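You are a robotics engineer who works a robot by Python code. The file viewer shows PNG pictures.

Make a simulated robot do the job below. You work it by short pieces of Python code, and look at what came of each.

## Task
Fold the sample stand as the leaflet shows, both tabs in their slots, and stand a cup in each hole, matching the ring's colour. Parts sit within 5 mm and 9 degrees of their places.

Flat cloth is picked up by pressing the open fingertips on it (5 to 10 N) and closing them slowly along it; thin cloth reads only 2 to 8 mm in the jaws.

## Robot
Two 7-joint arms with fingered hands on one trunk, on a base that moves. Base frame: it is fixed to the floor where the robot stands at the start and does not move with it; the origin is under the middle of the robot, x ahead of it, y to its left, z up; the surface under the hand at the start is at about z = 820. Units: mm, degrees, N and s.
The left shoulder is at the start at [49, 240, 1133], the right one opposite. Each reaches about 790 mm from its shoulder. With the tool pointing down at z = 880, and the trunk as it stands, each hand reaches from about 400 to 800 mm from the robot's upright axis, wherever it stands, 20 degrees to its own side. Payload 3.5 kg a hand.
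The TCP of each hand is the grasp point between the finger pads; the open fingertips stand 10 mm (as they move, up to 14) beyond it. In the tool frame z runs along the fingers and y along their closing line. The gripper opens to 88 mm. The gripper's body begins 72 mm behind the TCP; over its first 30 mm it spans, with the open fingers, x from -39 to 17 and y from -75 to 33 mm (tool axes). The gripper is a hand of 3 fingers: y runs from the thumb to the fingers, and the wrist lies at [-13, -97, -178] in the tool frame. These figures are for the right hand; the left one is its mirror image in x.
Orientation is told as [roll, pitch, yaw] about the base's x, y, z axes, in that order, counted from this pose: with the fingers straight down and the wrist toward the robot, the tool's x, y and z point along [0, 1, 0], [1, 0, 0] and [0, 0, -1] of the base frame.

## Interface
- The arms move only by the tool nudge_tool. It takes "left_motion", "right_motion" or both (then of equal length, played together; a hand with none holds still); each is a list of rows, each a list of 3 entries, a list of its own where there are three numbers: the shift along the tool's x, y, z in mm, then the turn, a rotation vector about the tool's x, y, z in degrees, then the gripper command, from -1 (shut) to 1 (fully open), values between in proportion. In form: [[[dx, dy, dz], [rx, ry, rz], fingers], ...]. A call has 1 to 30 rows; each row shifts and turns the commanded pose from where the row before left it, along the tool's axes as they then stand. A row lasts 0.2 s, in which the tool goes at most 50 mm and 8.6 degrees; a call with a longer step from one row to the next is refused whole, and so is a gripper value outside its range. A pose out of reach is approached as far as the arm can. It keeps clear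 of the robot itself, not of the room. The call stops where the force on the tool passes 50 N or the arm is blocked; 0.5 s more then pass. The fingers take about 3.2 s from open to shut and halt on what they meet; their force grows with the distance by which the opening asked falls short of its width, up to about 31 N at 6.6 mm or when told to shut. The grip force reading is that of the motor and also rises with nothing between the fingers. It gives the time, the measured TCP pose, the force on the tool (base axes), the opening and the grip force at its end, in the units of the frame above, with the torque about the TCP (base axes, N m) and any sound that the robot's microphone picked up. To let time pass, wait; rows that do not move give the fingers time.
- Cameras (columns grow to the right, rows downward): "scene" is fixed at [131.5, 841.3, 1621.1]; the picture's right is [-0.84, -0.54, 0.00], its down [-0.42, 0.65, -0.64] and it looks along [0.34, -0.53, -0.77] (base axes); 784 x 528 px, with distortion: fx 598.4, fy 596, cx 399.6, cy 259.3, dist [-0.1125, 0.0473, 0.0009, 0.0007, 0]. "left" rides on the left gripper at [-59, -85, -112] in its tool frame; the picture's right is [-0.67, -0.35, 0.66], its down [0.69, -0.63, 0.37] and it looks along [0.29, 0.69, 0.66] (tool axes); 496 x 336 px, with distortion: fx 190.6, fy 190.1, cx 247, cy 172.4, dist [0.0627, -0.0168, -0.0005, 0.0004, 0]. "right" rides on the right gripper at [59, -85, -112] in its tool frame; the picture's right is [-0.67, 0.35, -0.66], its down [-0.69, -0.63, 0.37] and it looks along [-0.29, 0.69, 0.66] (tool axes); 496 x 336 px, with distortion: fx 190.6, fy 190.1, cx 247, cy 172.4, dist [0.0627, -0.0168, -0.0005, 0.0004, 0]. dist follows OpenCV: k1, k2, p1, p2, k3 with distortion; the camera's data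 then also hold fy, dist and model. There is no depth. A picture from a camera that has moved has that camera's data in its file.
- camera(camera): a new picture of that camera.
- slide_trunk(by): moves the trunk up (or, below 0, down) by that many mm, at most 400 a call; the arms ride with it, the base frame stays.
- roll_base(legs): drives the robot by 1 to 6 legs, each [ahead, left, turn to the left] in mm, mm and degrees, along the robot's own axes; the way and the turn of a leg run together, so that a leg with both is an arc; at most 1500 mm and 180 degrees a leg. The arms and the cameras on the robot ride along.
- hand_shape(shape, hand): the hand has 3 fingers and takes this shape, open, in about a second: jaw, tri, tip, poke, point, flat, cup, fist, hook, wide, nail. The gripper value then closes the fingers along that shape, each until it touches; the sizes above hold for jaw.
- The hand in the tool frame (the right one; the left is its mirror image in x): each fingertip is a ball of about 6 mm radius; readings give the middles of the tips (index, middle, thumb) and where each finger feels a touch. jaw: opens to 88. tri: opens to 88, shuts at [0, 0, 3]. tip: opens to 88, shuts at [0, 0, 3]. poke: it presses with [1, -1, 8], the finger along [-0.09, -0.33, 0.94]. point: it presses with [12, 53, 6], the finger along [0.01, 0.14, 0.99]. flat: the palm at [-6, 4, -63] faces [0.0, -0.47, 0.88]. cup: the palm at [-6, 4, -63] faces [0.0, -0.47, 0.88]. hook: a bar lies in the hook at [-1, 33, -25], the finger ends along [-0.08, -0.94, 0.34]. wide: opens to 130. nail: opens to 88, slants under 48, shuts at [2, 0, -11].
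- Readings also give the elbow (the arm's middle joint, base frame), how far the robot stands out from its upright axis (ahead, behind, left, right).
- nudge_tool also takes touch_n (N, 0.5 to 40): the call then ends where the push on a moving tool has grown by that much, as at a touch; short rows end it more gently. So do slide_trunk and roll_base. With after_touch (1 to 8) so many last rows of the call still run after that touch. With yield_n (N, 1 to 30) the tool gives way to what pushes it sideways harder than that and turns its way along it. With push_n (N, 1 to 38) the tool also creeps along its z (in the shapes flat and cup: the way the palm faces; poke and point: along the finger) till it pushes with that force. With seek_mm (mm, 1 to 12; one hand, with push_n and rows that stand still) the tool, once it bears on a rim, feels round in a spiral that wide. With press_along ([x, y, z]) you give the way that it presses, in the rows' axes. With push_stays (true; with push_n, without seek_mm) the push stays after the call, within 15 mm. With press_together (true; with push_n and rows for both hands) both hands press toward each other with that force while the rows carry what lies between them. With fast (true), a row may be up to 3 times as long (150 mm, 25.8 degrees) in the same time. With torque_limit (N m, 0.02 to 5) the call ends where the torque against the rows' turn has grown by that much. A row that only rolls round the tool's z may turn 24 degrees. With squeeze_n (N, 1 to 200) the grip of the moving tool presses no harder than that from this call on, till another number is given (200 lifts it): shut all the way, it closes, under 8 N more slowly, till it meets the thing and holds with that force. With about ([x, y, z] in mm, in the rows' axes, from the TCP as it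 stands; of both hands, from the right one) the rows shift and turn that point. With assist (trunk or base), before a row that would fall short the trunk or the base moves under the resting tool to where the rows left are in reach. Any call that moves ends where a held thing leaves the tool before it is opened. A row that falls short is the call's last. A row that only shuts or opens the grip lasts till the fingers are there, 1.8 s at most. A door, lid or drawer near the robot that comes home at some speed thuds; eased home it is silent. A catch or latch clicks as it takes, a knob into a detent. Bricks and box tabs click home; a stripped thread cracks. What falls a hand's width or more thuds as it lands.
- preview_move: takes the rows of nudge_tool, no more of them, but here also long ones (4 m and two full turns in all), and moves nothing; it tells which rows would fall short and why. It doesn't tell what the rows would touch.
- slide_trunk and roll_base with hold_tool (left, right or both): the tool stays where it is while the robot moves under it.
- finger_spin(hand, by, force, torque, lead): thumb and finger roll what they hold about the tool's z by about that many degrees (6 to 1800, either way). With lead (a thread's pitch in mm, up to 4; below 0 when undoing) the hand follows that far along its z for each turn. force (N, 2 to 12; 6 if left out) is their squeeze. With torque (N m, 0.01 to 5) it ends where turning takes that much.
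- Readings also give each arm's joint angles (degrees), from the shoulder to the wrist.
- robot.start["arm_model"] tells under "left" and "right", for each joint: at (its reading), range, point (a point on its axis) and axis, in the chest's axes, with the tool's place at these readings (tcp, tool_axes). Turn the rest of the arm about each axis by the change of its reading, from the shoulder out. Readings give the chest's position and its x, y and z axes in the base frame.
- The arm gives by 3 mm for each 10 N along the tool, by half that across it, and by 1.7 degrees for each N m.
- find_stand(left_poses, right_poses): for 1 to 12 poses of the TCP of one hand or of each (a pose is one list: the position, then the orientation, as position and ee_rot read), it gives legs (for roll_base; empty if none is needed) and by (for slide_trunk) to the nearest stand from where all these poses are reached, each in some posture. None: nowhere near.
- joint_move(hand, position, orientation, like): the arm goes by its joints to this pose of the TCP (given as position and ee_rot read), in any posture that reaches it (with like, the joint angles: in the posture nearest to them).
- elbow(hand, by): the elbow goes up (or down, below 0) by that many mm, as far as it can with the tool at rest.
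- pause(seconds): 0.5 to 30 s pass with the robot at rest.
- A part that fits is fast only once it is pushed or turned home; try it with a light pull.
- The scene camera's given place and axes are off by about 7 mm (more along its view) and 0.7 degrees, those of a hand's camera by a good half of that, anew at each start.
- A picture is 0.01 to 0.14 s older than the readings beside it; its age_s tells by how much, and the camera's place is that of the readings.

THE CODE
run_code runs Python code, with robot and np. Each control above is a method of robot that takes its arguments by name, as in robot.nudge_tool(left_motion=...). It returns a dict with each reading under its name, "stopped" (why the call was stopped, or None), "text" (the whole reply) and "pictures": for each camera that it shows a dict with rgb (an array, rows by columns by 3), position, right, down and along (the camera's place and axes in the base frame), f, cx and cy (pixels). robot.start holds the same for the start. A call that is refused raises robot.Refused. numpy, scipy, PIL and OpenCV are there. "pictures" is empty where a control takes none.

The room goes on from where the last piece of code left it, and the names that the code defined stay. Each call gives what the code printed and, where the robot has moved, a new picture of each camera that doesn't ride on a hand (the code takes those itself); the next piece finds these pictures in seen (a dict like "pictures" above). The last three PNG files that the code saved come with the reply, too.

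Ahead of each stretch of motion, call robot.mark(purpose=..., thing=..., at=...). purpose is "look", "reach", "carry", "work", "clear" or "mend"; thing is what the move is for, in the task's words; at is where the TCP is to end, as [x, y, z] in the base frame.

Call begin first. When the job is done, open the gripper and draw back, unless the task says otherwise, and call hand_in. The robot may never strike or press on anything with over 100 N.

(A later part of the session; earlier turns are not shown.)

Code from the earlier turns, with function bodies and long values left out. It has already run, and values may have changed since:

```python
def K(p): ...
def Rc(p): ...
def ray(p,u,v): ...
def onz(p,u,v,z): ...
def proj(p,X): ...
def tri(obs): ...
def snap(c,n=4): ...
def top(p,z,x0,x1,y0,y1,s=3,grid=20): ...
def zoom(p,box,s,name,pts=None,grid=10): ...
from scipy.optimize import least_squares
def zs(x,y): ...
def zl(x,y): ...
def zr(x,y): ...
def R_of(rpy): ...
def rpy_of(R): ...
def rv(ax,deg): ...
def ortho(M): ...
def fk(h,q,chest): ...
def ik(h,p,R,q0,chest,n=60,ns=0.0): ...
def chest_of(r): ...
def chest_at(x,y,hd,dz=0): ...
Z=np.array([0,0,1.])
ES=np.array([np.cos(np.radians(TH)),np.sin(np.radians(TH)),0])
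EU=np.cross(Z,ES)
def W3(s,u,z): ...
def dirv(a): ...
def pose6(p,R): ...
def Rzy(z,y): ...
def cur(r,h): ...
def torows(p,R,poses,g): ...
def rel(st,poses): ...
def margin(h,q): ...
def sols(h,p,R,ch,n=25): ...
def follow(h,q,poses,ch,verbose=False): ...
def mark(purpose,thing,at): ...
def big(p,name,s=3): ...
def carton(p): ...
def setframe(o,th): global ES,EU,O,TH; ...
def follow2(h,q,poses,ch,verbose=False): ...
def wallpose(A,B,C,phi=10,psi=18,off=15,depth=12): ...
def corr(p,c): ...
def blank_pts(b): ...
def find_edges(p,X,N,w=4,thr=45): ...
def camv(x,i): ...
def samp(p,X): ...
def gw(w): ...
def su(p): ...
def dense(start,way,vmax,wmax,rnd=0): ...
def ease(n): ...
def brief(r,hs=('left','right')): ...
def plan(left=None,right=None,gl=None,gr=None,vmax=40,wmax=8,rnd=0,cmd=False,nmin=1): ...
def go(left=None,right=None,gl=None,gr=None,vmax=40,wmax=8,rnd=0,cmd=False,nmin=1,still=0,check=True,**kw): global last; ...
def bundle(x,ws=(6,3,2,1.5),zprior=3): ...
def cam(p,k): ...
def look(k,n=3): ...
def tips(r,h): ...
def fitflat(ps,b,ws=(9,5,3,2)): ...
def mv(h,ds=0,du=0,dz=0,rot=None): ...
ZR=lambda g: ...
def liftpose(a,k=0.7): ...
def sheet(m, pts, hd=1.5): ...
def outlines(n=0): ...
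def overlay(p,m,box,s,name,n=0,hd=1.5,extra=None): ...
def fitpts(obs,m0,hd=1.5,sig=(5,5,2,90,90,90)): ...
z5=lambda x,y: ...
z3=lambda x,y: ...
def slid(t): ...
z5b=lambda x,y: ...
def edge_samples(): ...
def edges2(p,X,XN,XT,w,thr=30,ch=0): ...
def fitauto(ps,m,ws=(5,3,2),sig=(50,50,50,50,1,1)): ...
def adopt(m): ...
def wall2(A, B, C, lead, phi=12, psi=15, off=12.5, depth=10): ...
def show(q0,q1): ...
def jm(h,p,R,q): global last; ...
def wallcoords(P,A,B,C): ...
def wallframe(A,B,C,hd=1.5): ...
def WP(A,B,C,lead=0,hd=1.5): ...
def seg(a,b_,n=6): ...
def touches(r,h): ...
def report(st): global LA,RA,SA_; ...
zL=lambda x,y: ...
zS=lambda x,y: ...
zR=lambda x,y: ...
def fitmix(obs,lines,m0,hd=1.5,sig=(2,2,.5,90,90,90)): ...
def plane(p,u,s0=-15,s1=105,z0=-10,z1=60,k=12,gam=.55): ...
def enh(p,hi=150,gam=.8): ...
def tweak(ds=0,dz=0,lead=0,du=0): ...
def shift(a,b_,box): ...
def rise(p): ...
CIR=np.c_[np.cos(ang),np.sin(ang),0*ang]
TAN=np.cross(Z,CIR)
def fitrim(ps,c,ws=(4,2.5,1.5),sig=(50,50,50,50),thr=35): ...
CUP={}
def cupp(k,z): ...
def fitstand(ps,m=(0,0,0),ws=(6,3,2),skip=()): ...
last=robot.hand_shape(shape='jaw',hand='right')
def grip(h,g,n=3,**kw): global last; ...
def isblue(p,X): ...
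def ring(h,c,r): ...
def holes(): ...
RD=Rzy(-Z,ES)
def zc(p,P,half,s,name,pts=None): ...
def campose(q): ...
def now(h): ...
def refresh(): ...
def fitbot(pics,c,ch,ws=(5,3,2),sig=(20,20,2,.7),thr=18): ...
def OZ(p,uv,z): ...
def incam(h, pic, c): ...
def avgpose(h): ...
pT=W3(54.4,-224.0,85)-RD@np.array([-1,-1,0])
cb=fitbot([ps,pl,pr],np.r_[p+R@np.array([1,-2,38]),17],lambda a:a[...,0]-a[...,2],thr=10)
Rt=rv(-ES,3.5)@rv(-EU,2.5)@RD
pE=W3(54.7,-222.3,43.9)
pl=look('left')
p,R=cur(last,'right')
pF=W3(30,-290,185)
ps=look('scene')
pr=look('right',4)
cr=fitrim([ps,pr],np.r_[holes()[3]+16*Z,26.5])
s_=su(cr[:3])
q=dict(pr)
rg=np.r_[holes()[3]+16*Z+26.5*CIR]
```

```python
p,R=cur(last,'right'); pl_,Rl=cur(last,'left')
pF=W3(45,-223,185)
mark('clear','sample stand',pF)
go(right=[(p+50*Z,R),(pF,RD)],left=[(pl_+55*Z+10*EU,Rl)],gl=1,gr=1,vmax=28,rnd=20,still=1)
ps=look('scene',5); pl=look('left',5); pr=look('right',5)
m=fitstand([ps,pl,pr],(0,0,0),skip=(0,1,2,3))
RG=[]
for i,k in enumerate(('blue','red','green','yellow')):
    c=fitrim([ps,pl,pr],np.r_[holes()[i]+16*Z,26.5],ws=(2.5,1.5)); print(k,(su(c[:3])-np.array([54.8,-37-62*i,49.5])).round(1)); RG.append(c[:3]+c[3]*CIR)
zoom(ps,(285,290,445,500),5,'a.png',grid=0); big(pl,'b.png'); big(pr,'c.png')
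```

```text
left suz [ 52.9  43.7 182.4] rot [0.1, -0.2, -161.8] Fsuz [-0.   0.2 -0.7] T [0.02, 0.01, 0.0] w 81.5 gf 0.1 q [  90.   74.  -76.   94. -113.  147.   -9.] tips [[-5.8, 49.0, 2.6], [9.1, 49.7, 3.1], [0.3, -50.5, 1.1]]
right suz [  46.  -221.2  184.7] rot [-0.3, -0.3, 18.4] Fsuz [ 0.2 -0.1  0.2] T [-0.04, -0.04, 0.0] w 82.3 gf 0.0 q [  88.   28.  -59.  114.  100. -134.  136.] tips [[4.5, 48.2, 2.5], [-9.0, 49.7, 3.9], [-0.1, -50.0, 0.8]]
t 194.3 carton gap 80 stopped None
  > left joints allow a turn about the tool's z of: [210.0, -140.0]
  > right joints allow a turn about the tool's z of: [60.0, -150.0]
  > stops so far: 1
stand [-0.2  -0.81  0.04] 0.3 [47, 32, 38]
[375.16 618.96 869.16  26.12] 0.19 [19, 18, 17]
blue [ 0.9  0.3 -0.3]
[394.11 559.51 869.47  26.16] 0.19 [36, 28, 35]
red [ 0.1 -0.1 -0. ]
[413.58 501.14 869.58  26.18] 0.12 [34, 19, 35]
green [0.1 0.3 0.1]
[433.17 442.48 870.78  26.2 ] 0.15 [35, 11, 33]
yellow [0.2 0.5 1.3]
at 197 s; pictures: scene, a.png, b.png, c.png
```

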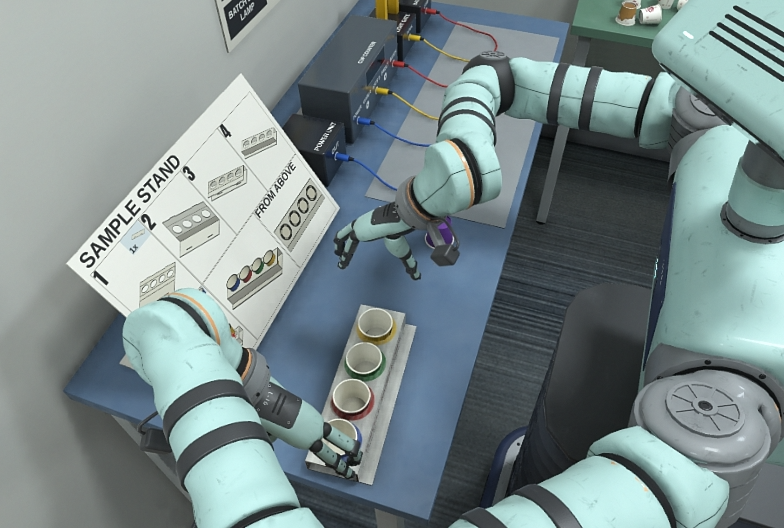

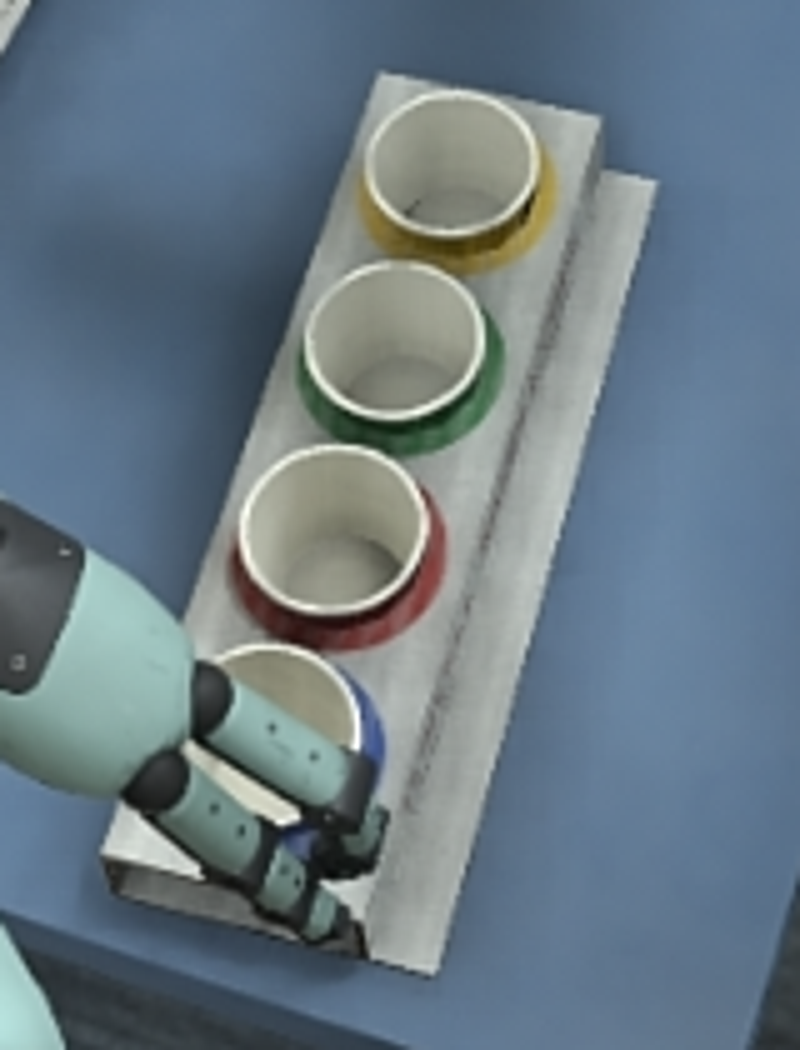

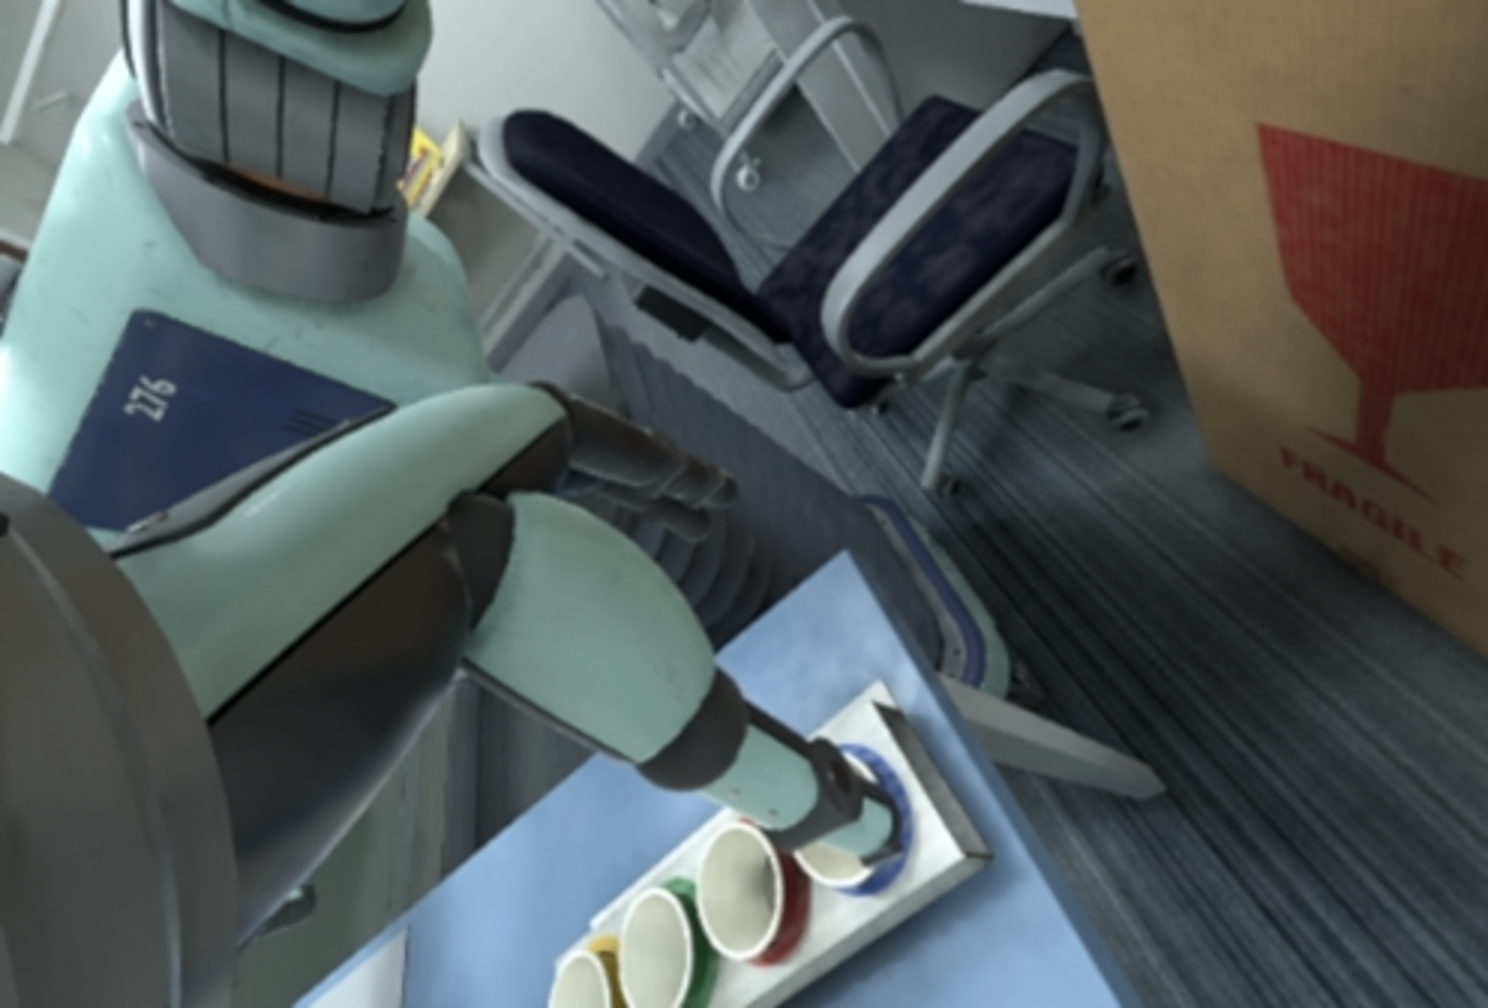

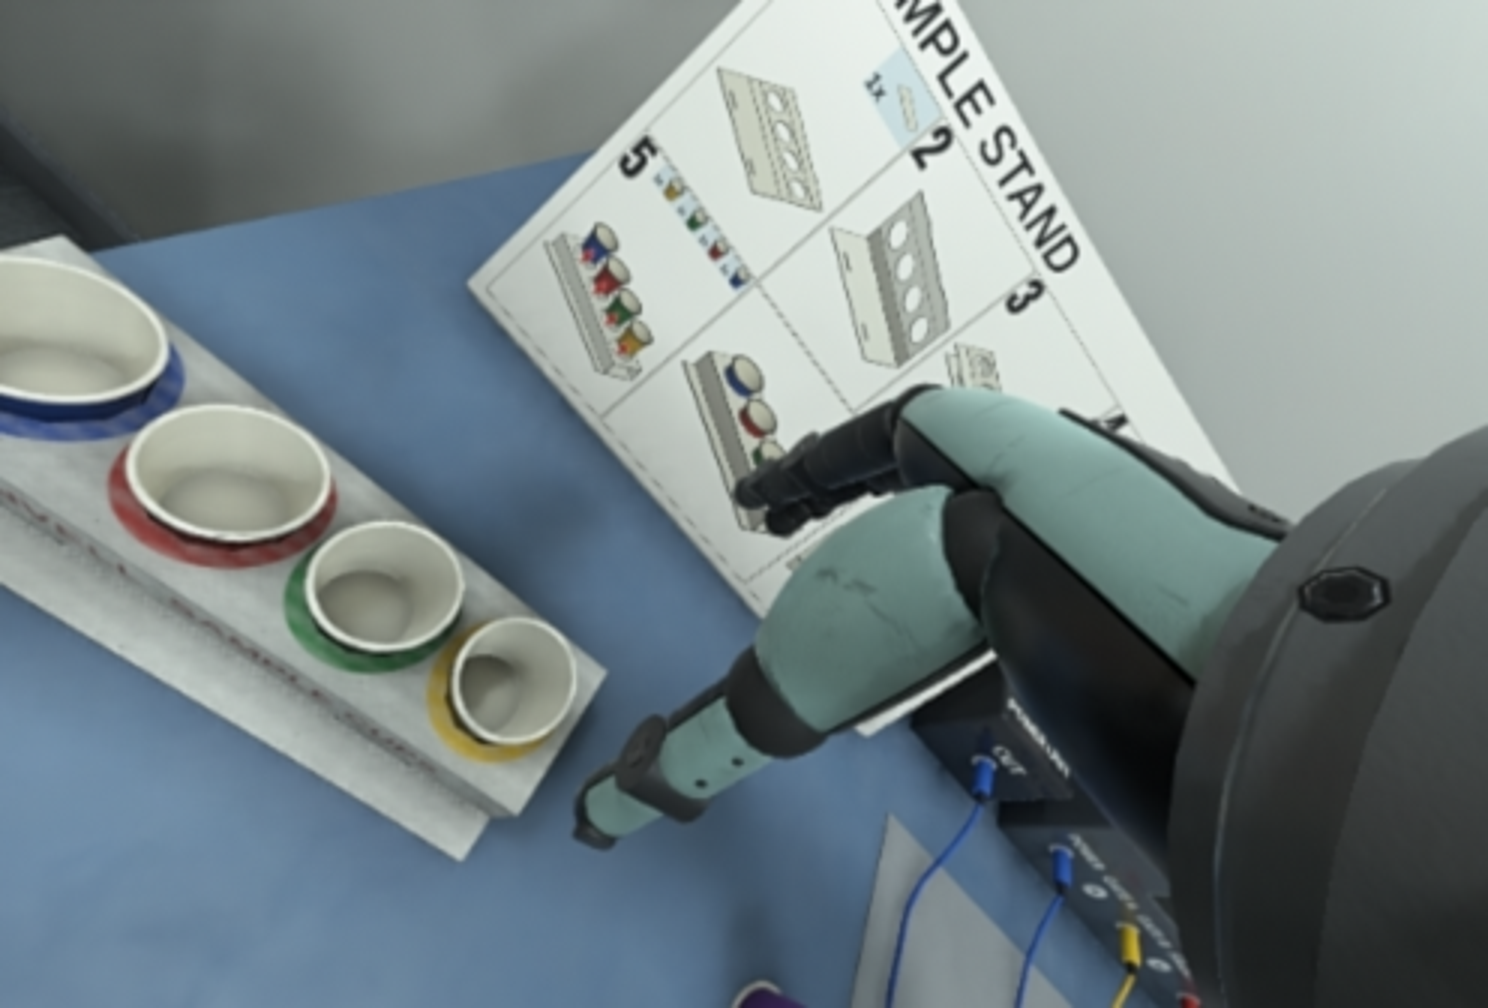

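```python
def fittilt(pics,c,ws=(2.5,1.5,1.2)):
    v=np.r_[c,0,0]
    def X(v,dr=0,dt=0):
        Rm=rv(ES,v[4])@rv(EU,v[5]); return v[:3]+((v[3]+dr)*CIR+dt*TAN)@Rm.T
    for w in ws:
        E=[edges2(p,X(v),X(v,.3),X(v,0,.3),w,30,lambda a:a.min(-1)) for p in pics]
        s=least_squares(lambda q:np.concatenate([np.sum((proj(p,X(q))-e)*n,1)[ok] for p,(e,n,ok) in zip(pics,E)]),v,loss='soft_l1',f_scale=.4); v=s.x
    return v,np.median(np.abs(s.fun)),X(v)
for i,k in enumerate(('blue','red','green','yellow')):
    for pics,nm in (([ps,pl,pr],'all'),([ps,pr],'s+r')):
        v,e,X=fittilt(pics,np.r_[holes()[i]+16*Z,26.2]); print(k,nm,(su(v[:3])-np.array([54.8,-37-62*i,49.5])).round(1),v[3:].round(1),e.round(2))
print(fitrim([look('scene')],CUP['purple'],sig=(50,50,.01,.01)),CUP['purple'])
zc(ps,X,45,10,'a.png'); zc(pr,X,50,9,'c.png')
```

```text
blue all [ 0.9  0.2 -0.5] [26.1 -0.4 -0.4] 0.2
blue s+r [ 0.5 -0.2  0.4] [25.6  1.6 -2. ] 0.1
red all [ 0.1 -0.1  0.1] [26.2 -0.7  0.2] 0.2
red s+r [ 0.  -0.  -0.3] [26.   0.2 -0.9] 0.1
green all [0.  0.4 0.4] [26.1 -1.2  0.1] 0.2
green s+r [ 0.2  0.4 -0.4] [26.1 -0.5 -1.1] 0.1
yellow all [0.2 0.5 1.3] [26.2 -0.7  0.7] 0.16
yellow s+r [0.5 0.2 0.4] [26.1 -1.3 -0.7] 0.09
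[455.61 209.05 822.16  26.5 ] 0.11 [18]
[455.61 209.05 822.16  26.5 ] [455.74 208.98 822.16  26.5 ]
at 200 s; pictures: a.png, c.png
```

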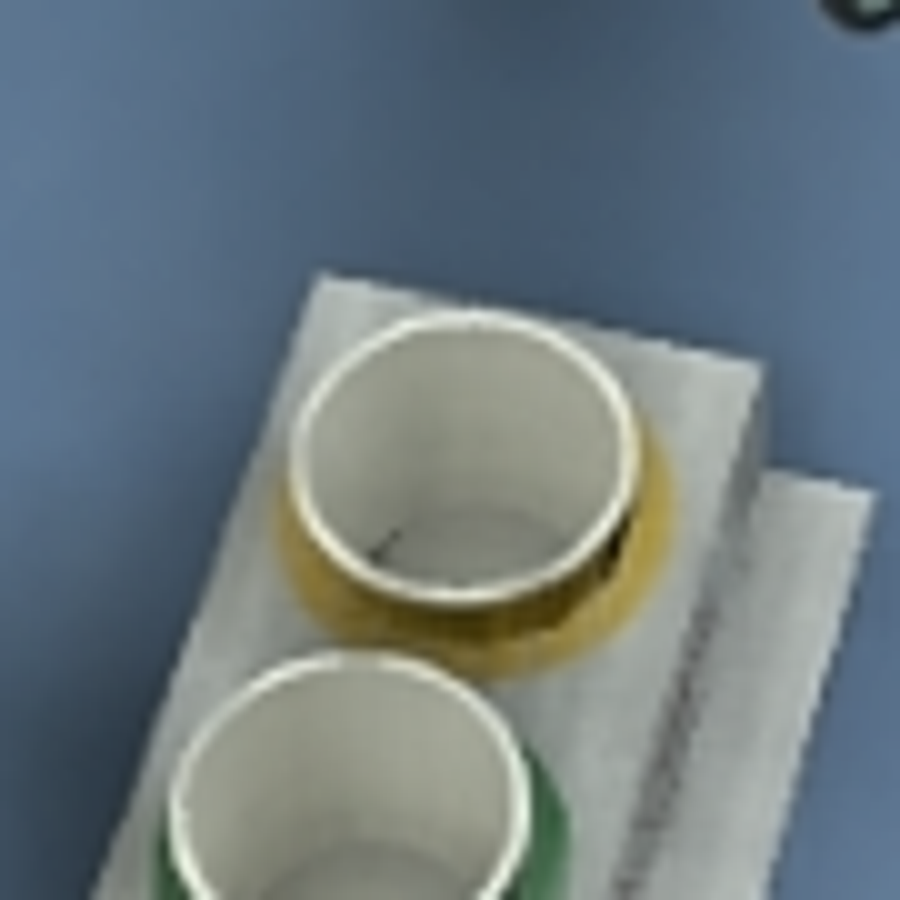

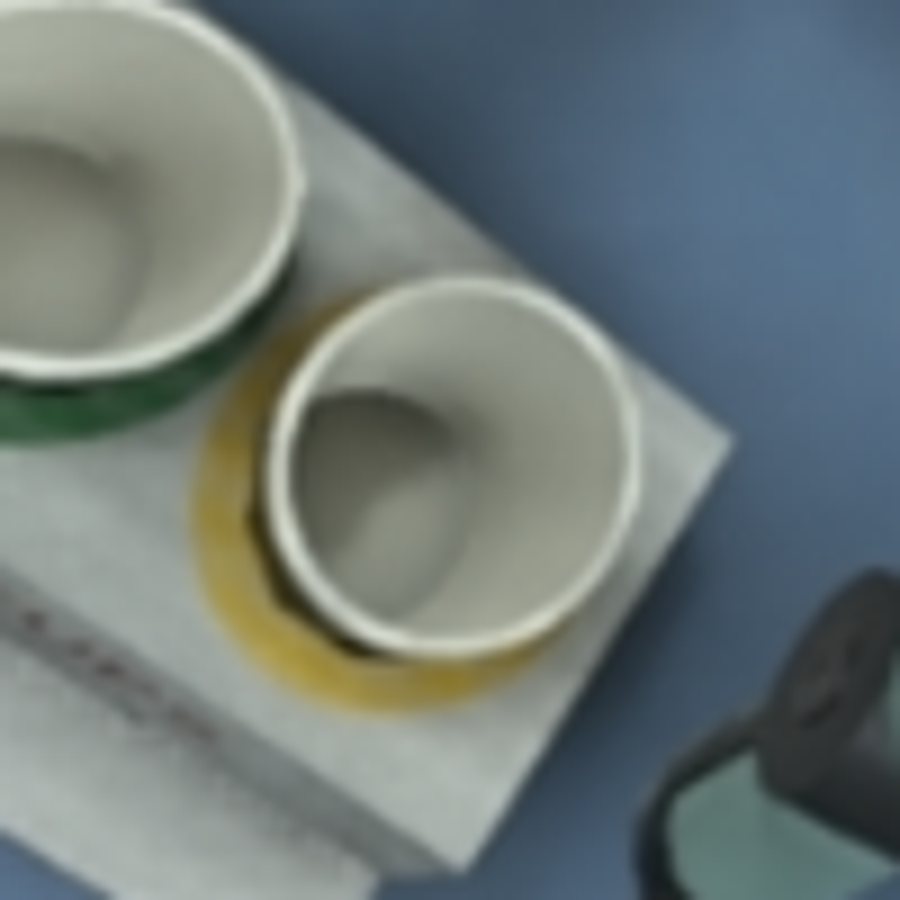

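Request:
hand_in()

```text
Handed in.
```

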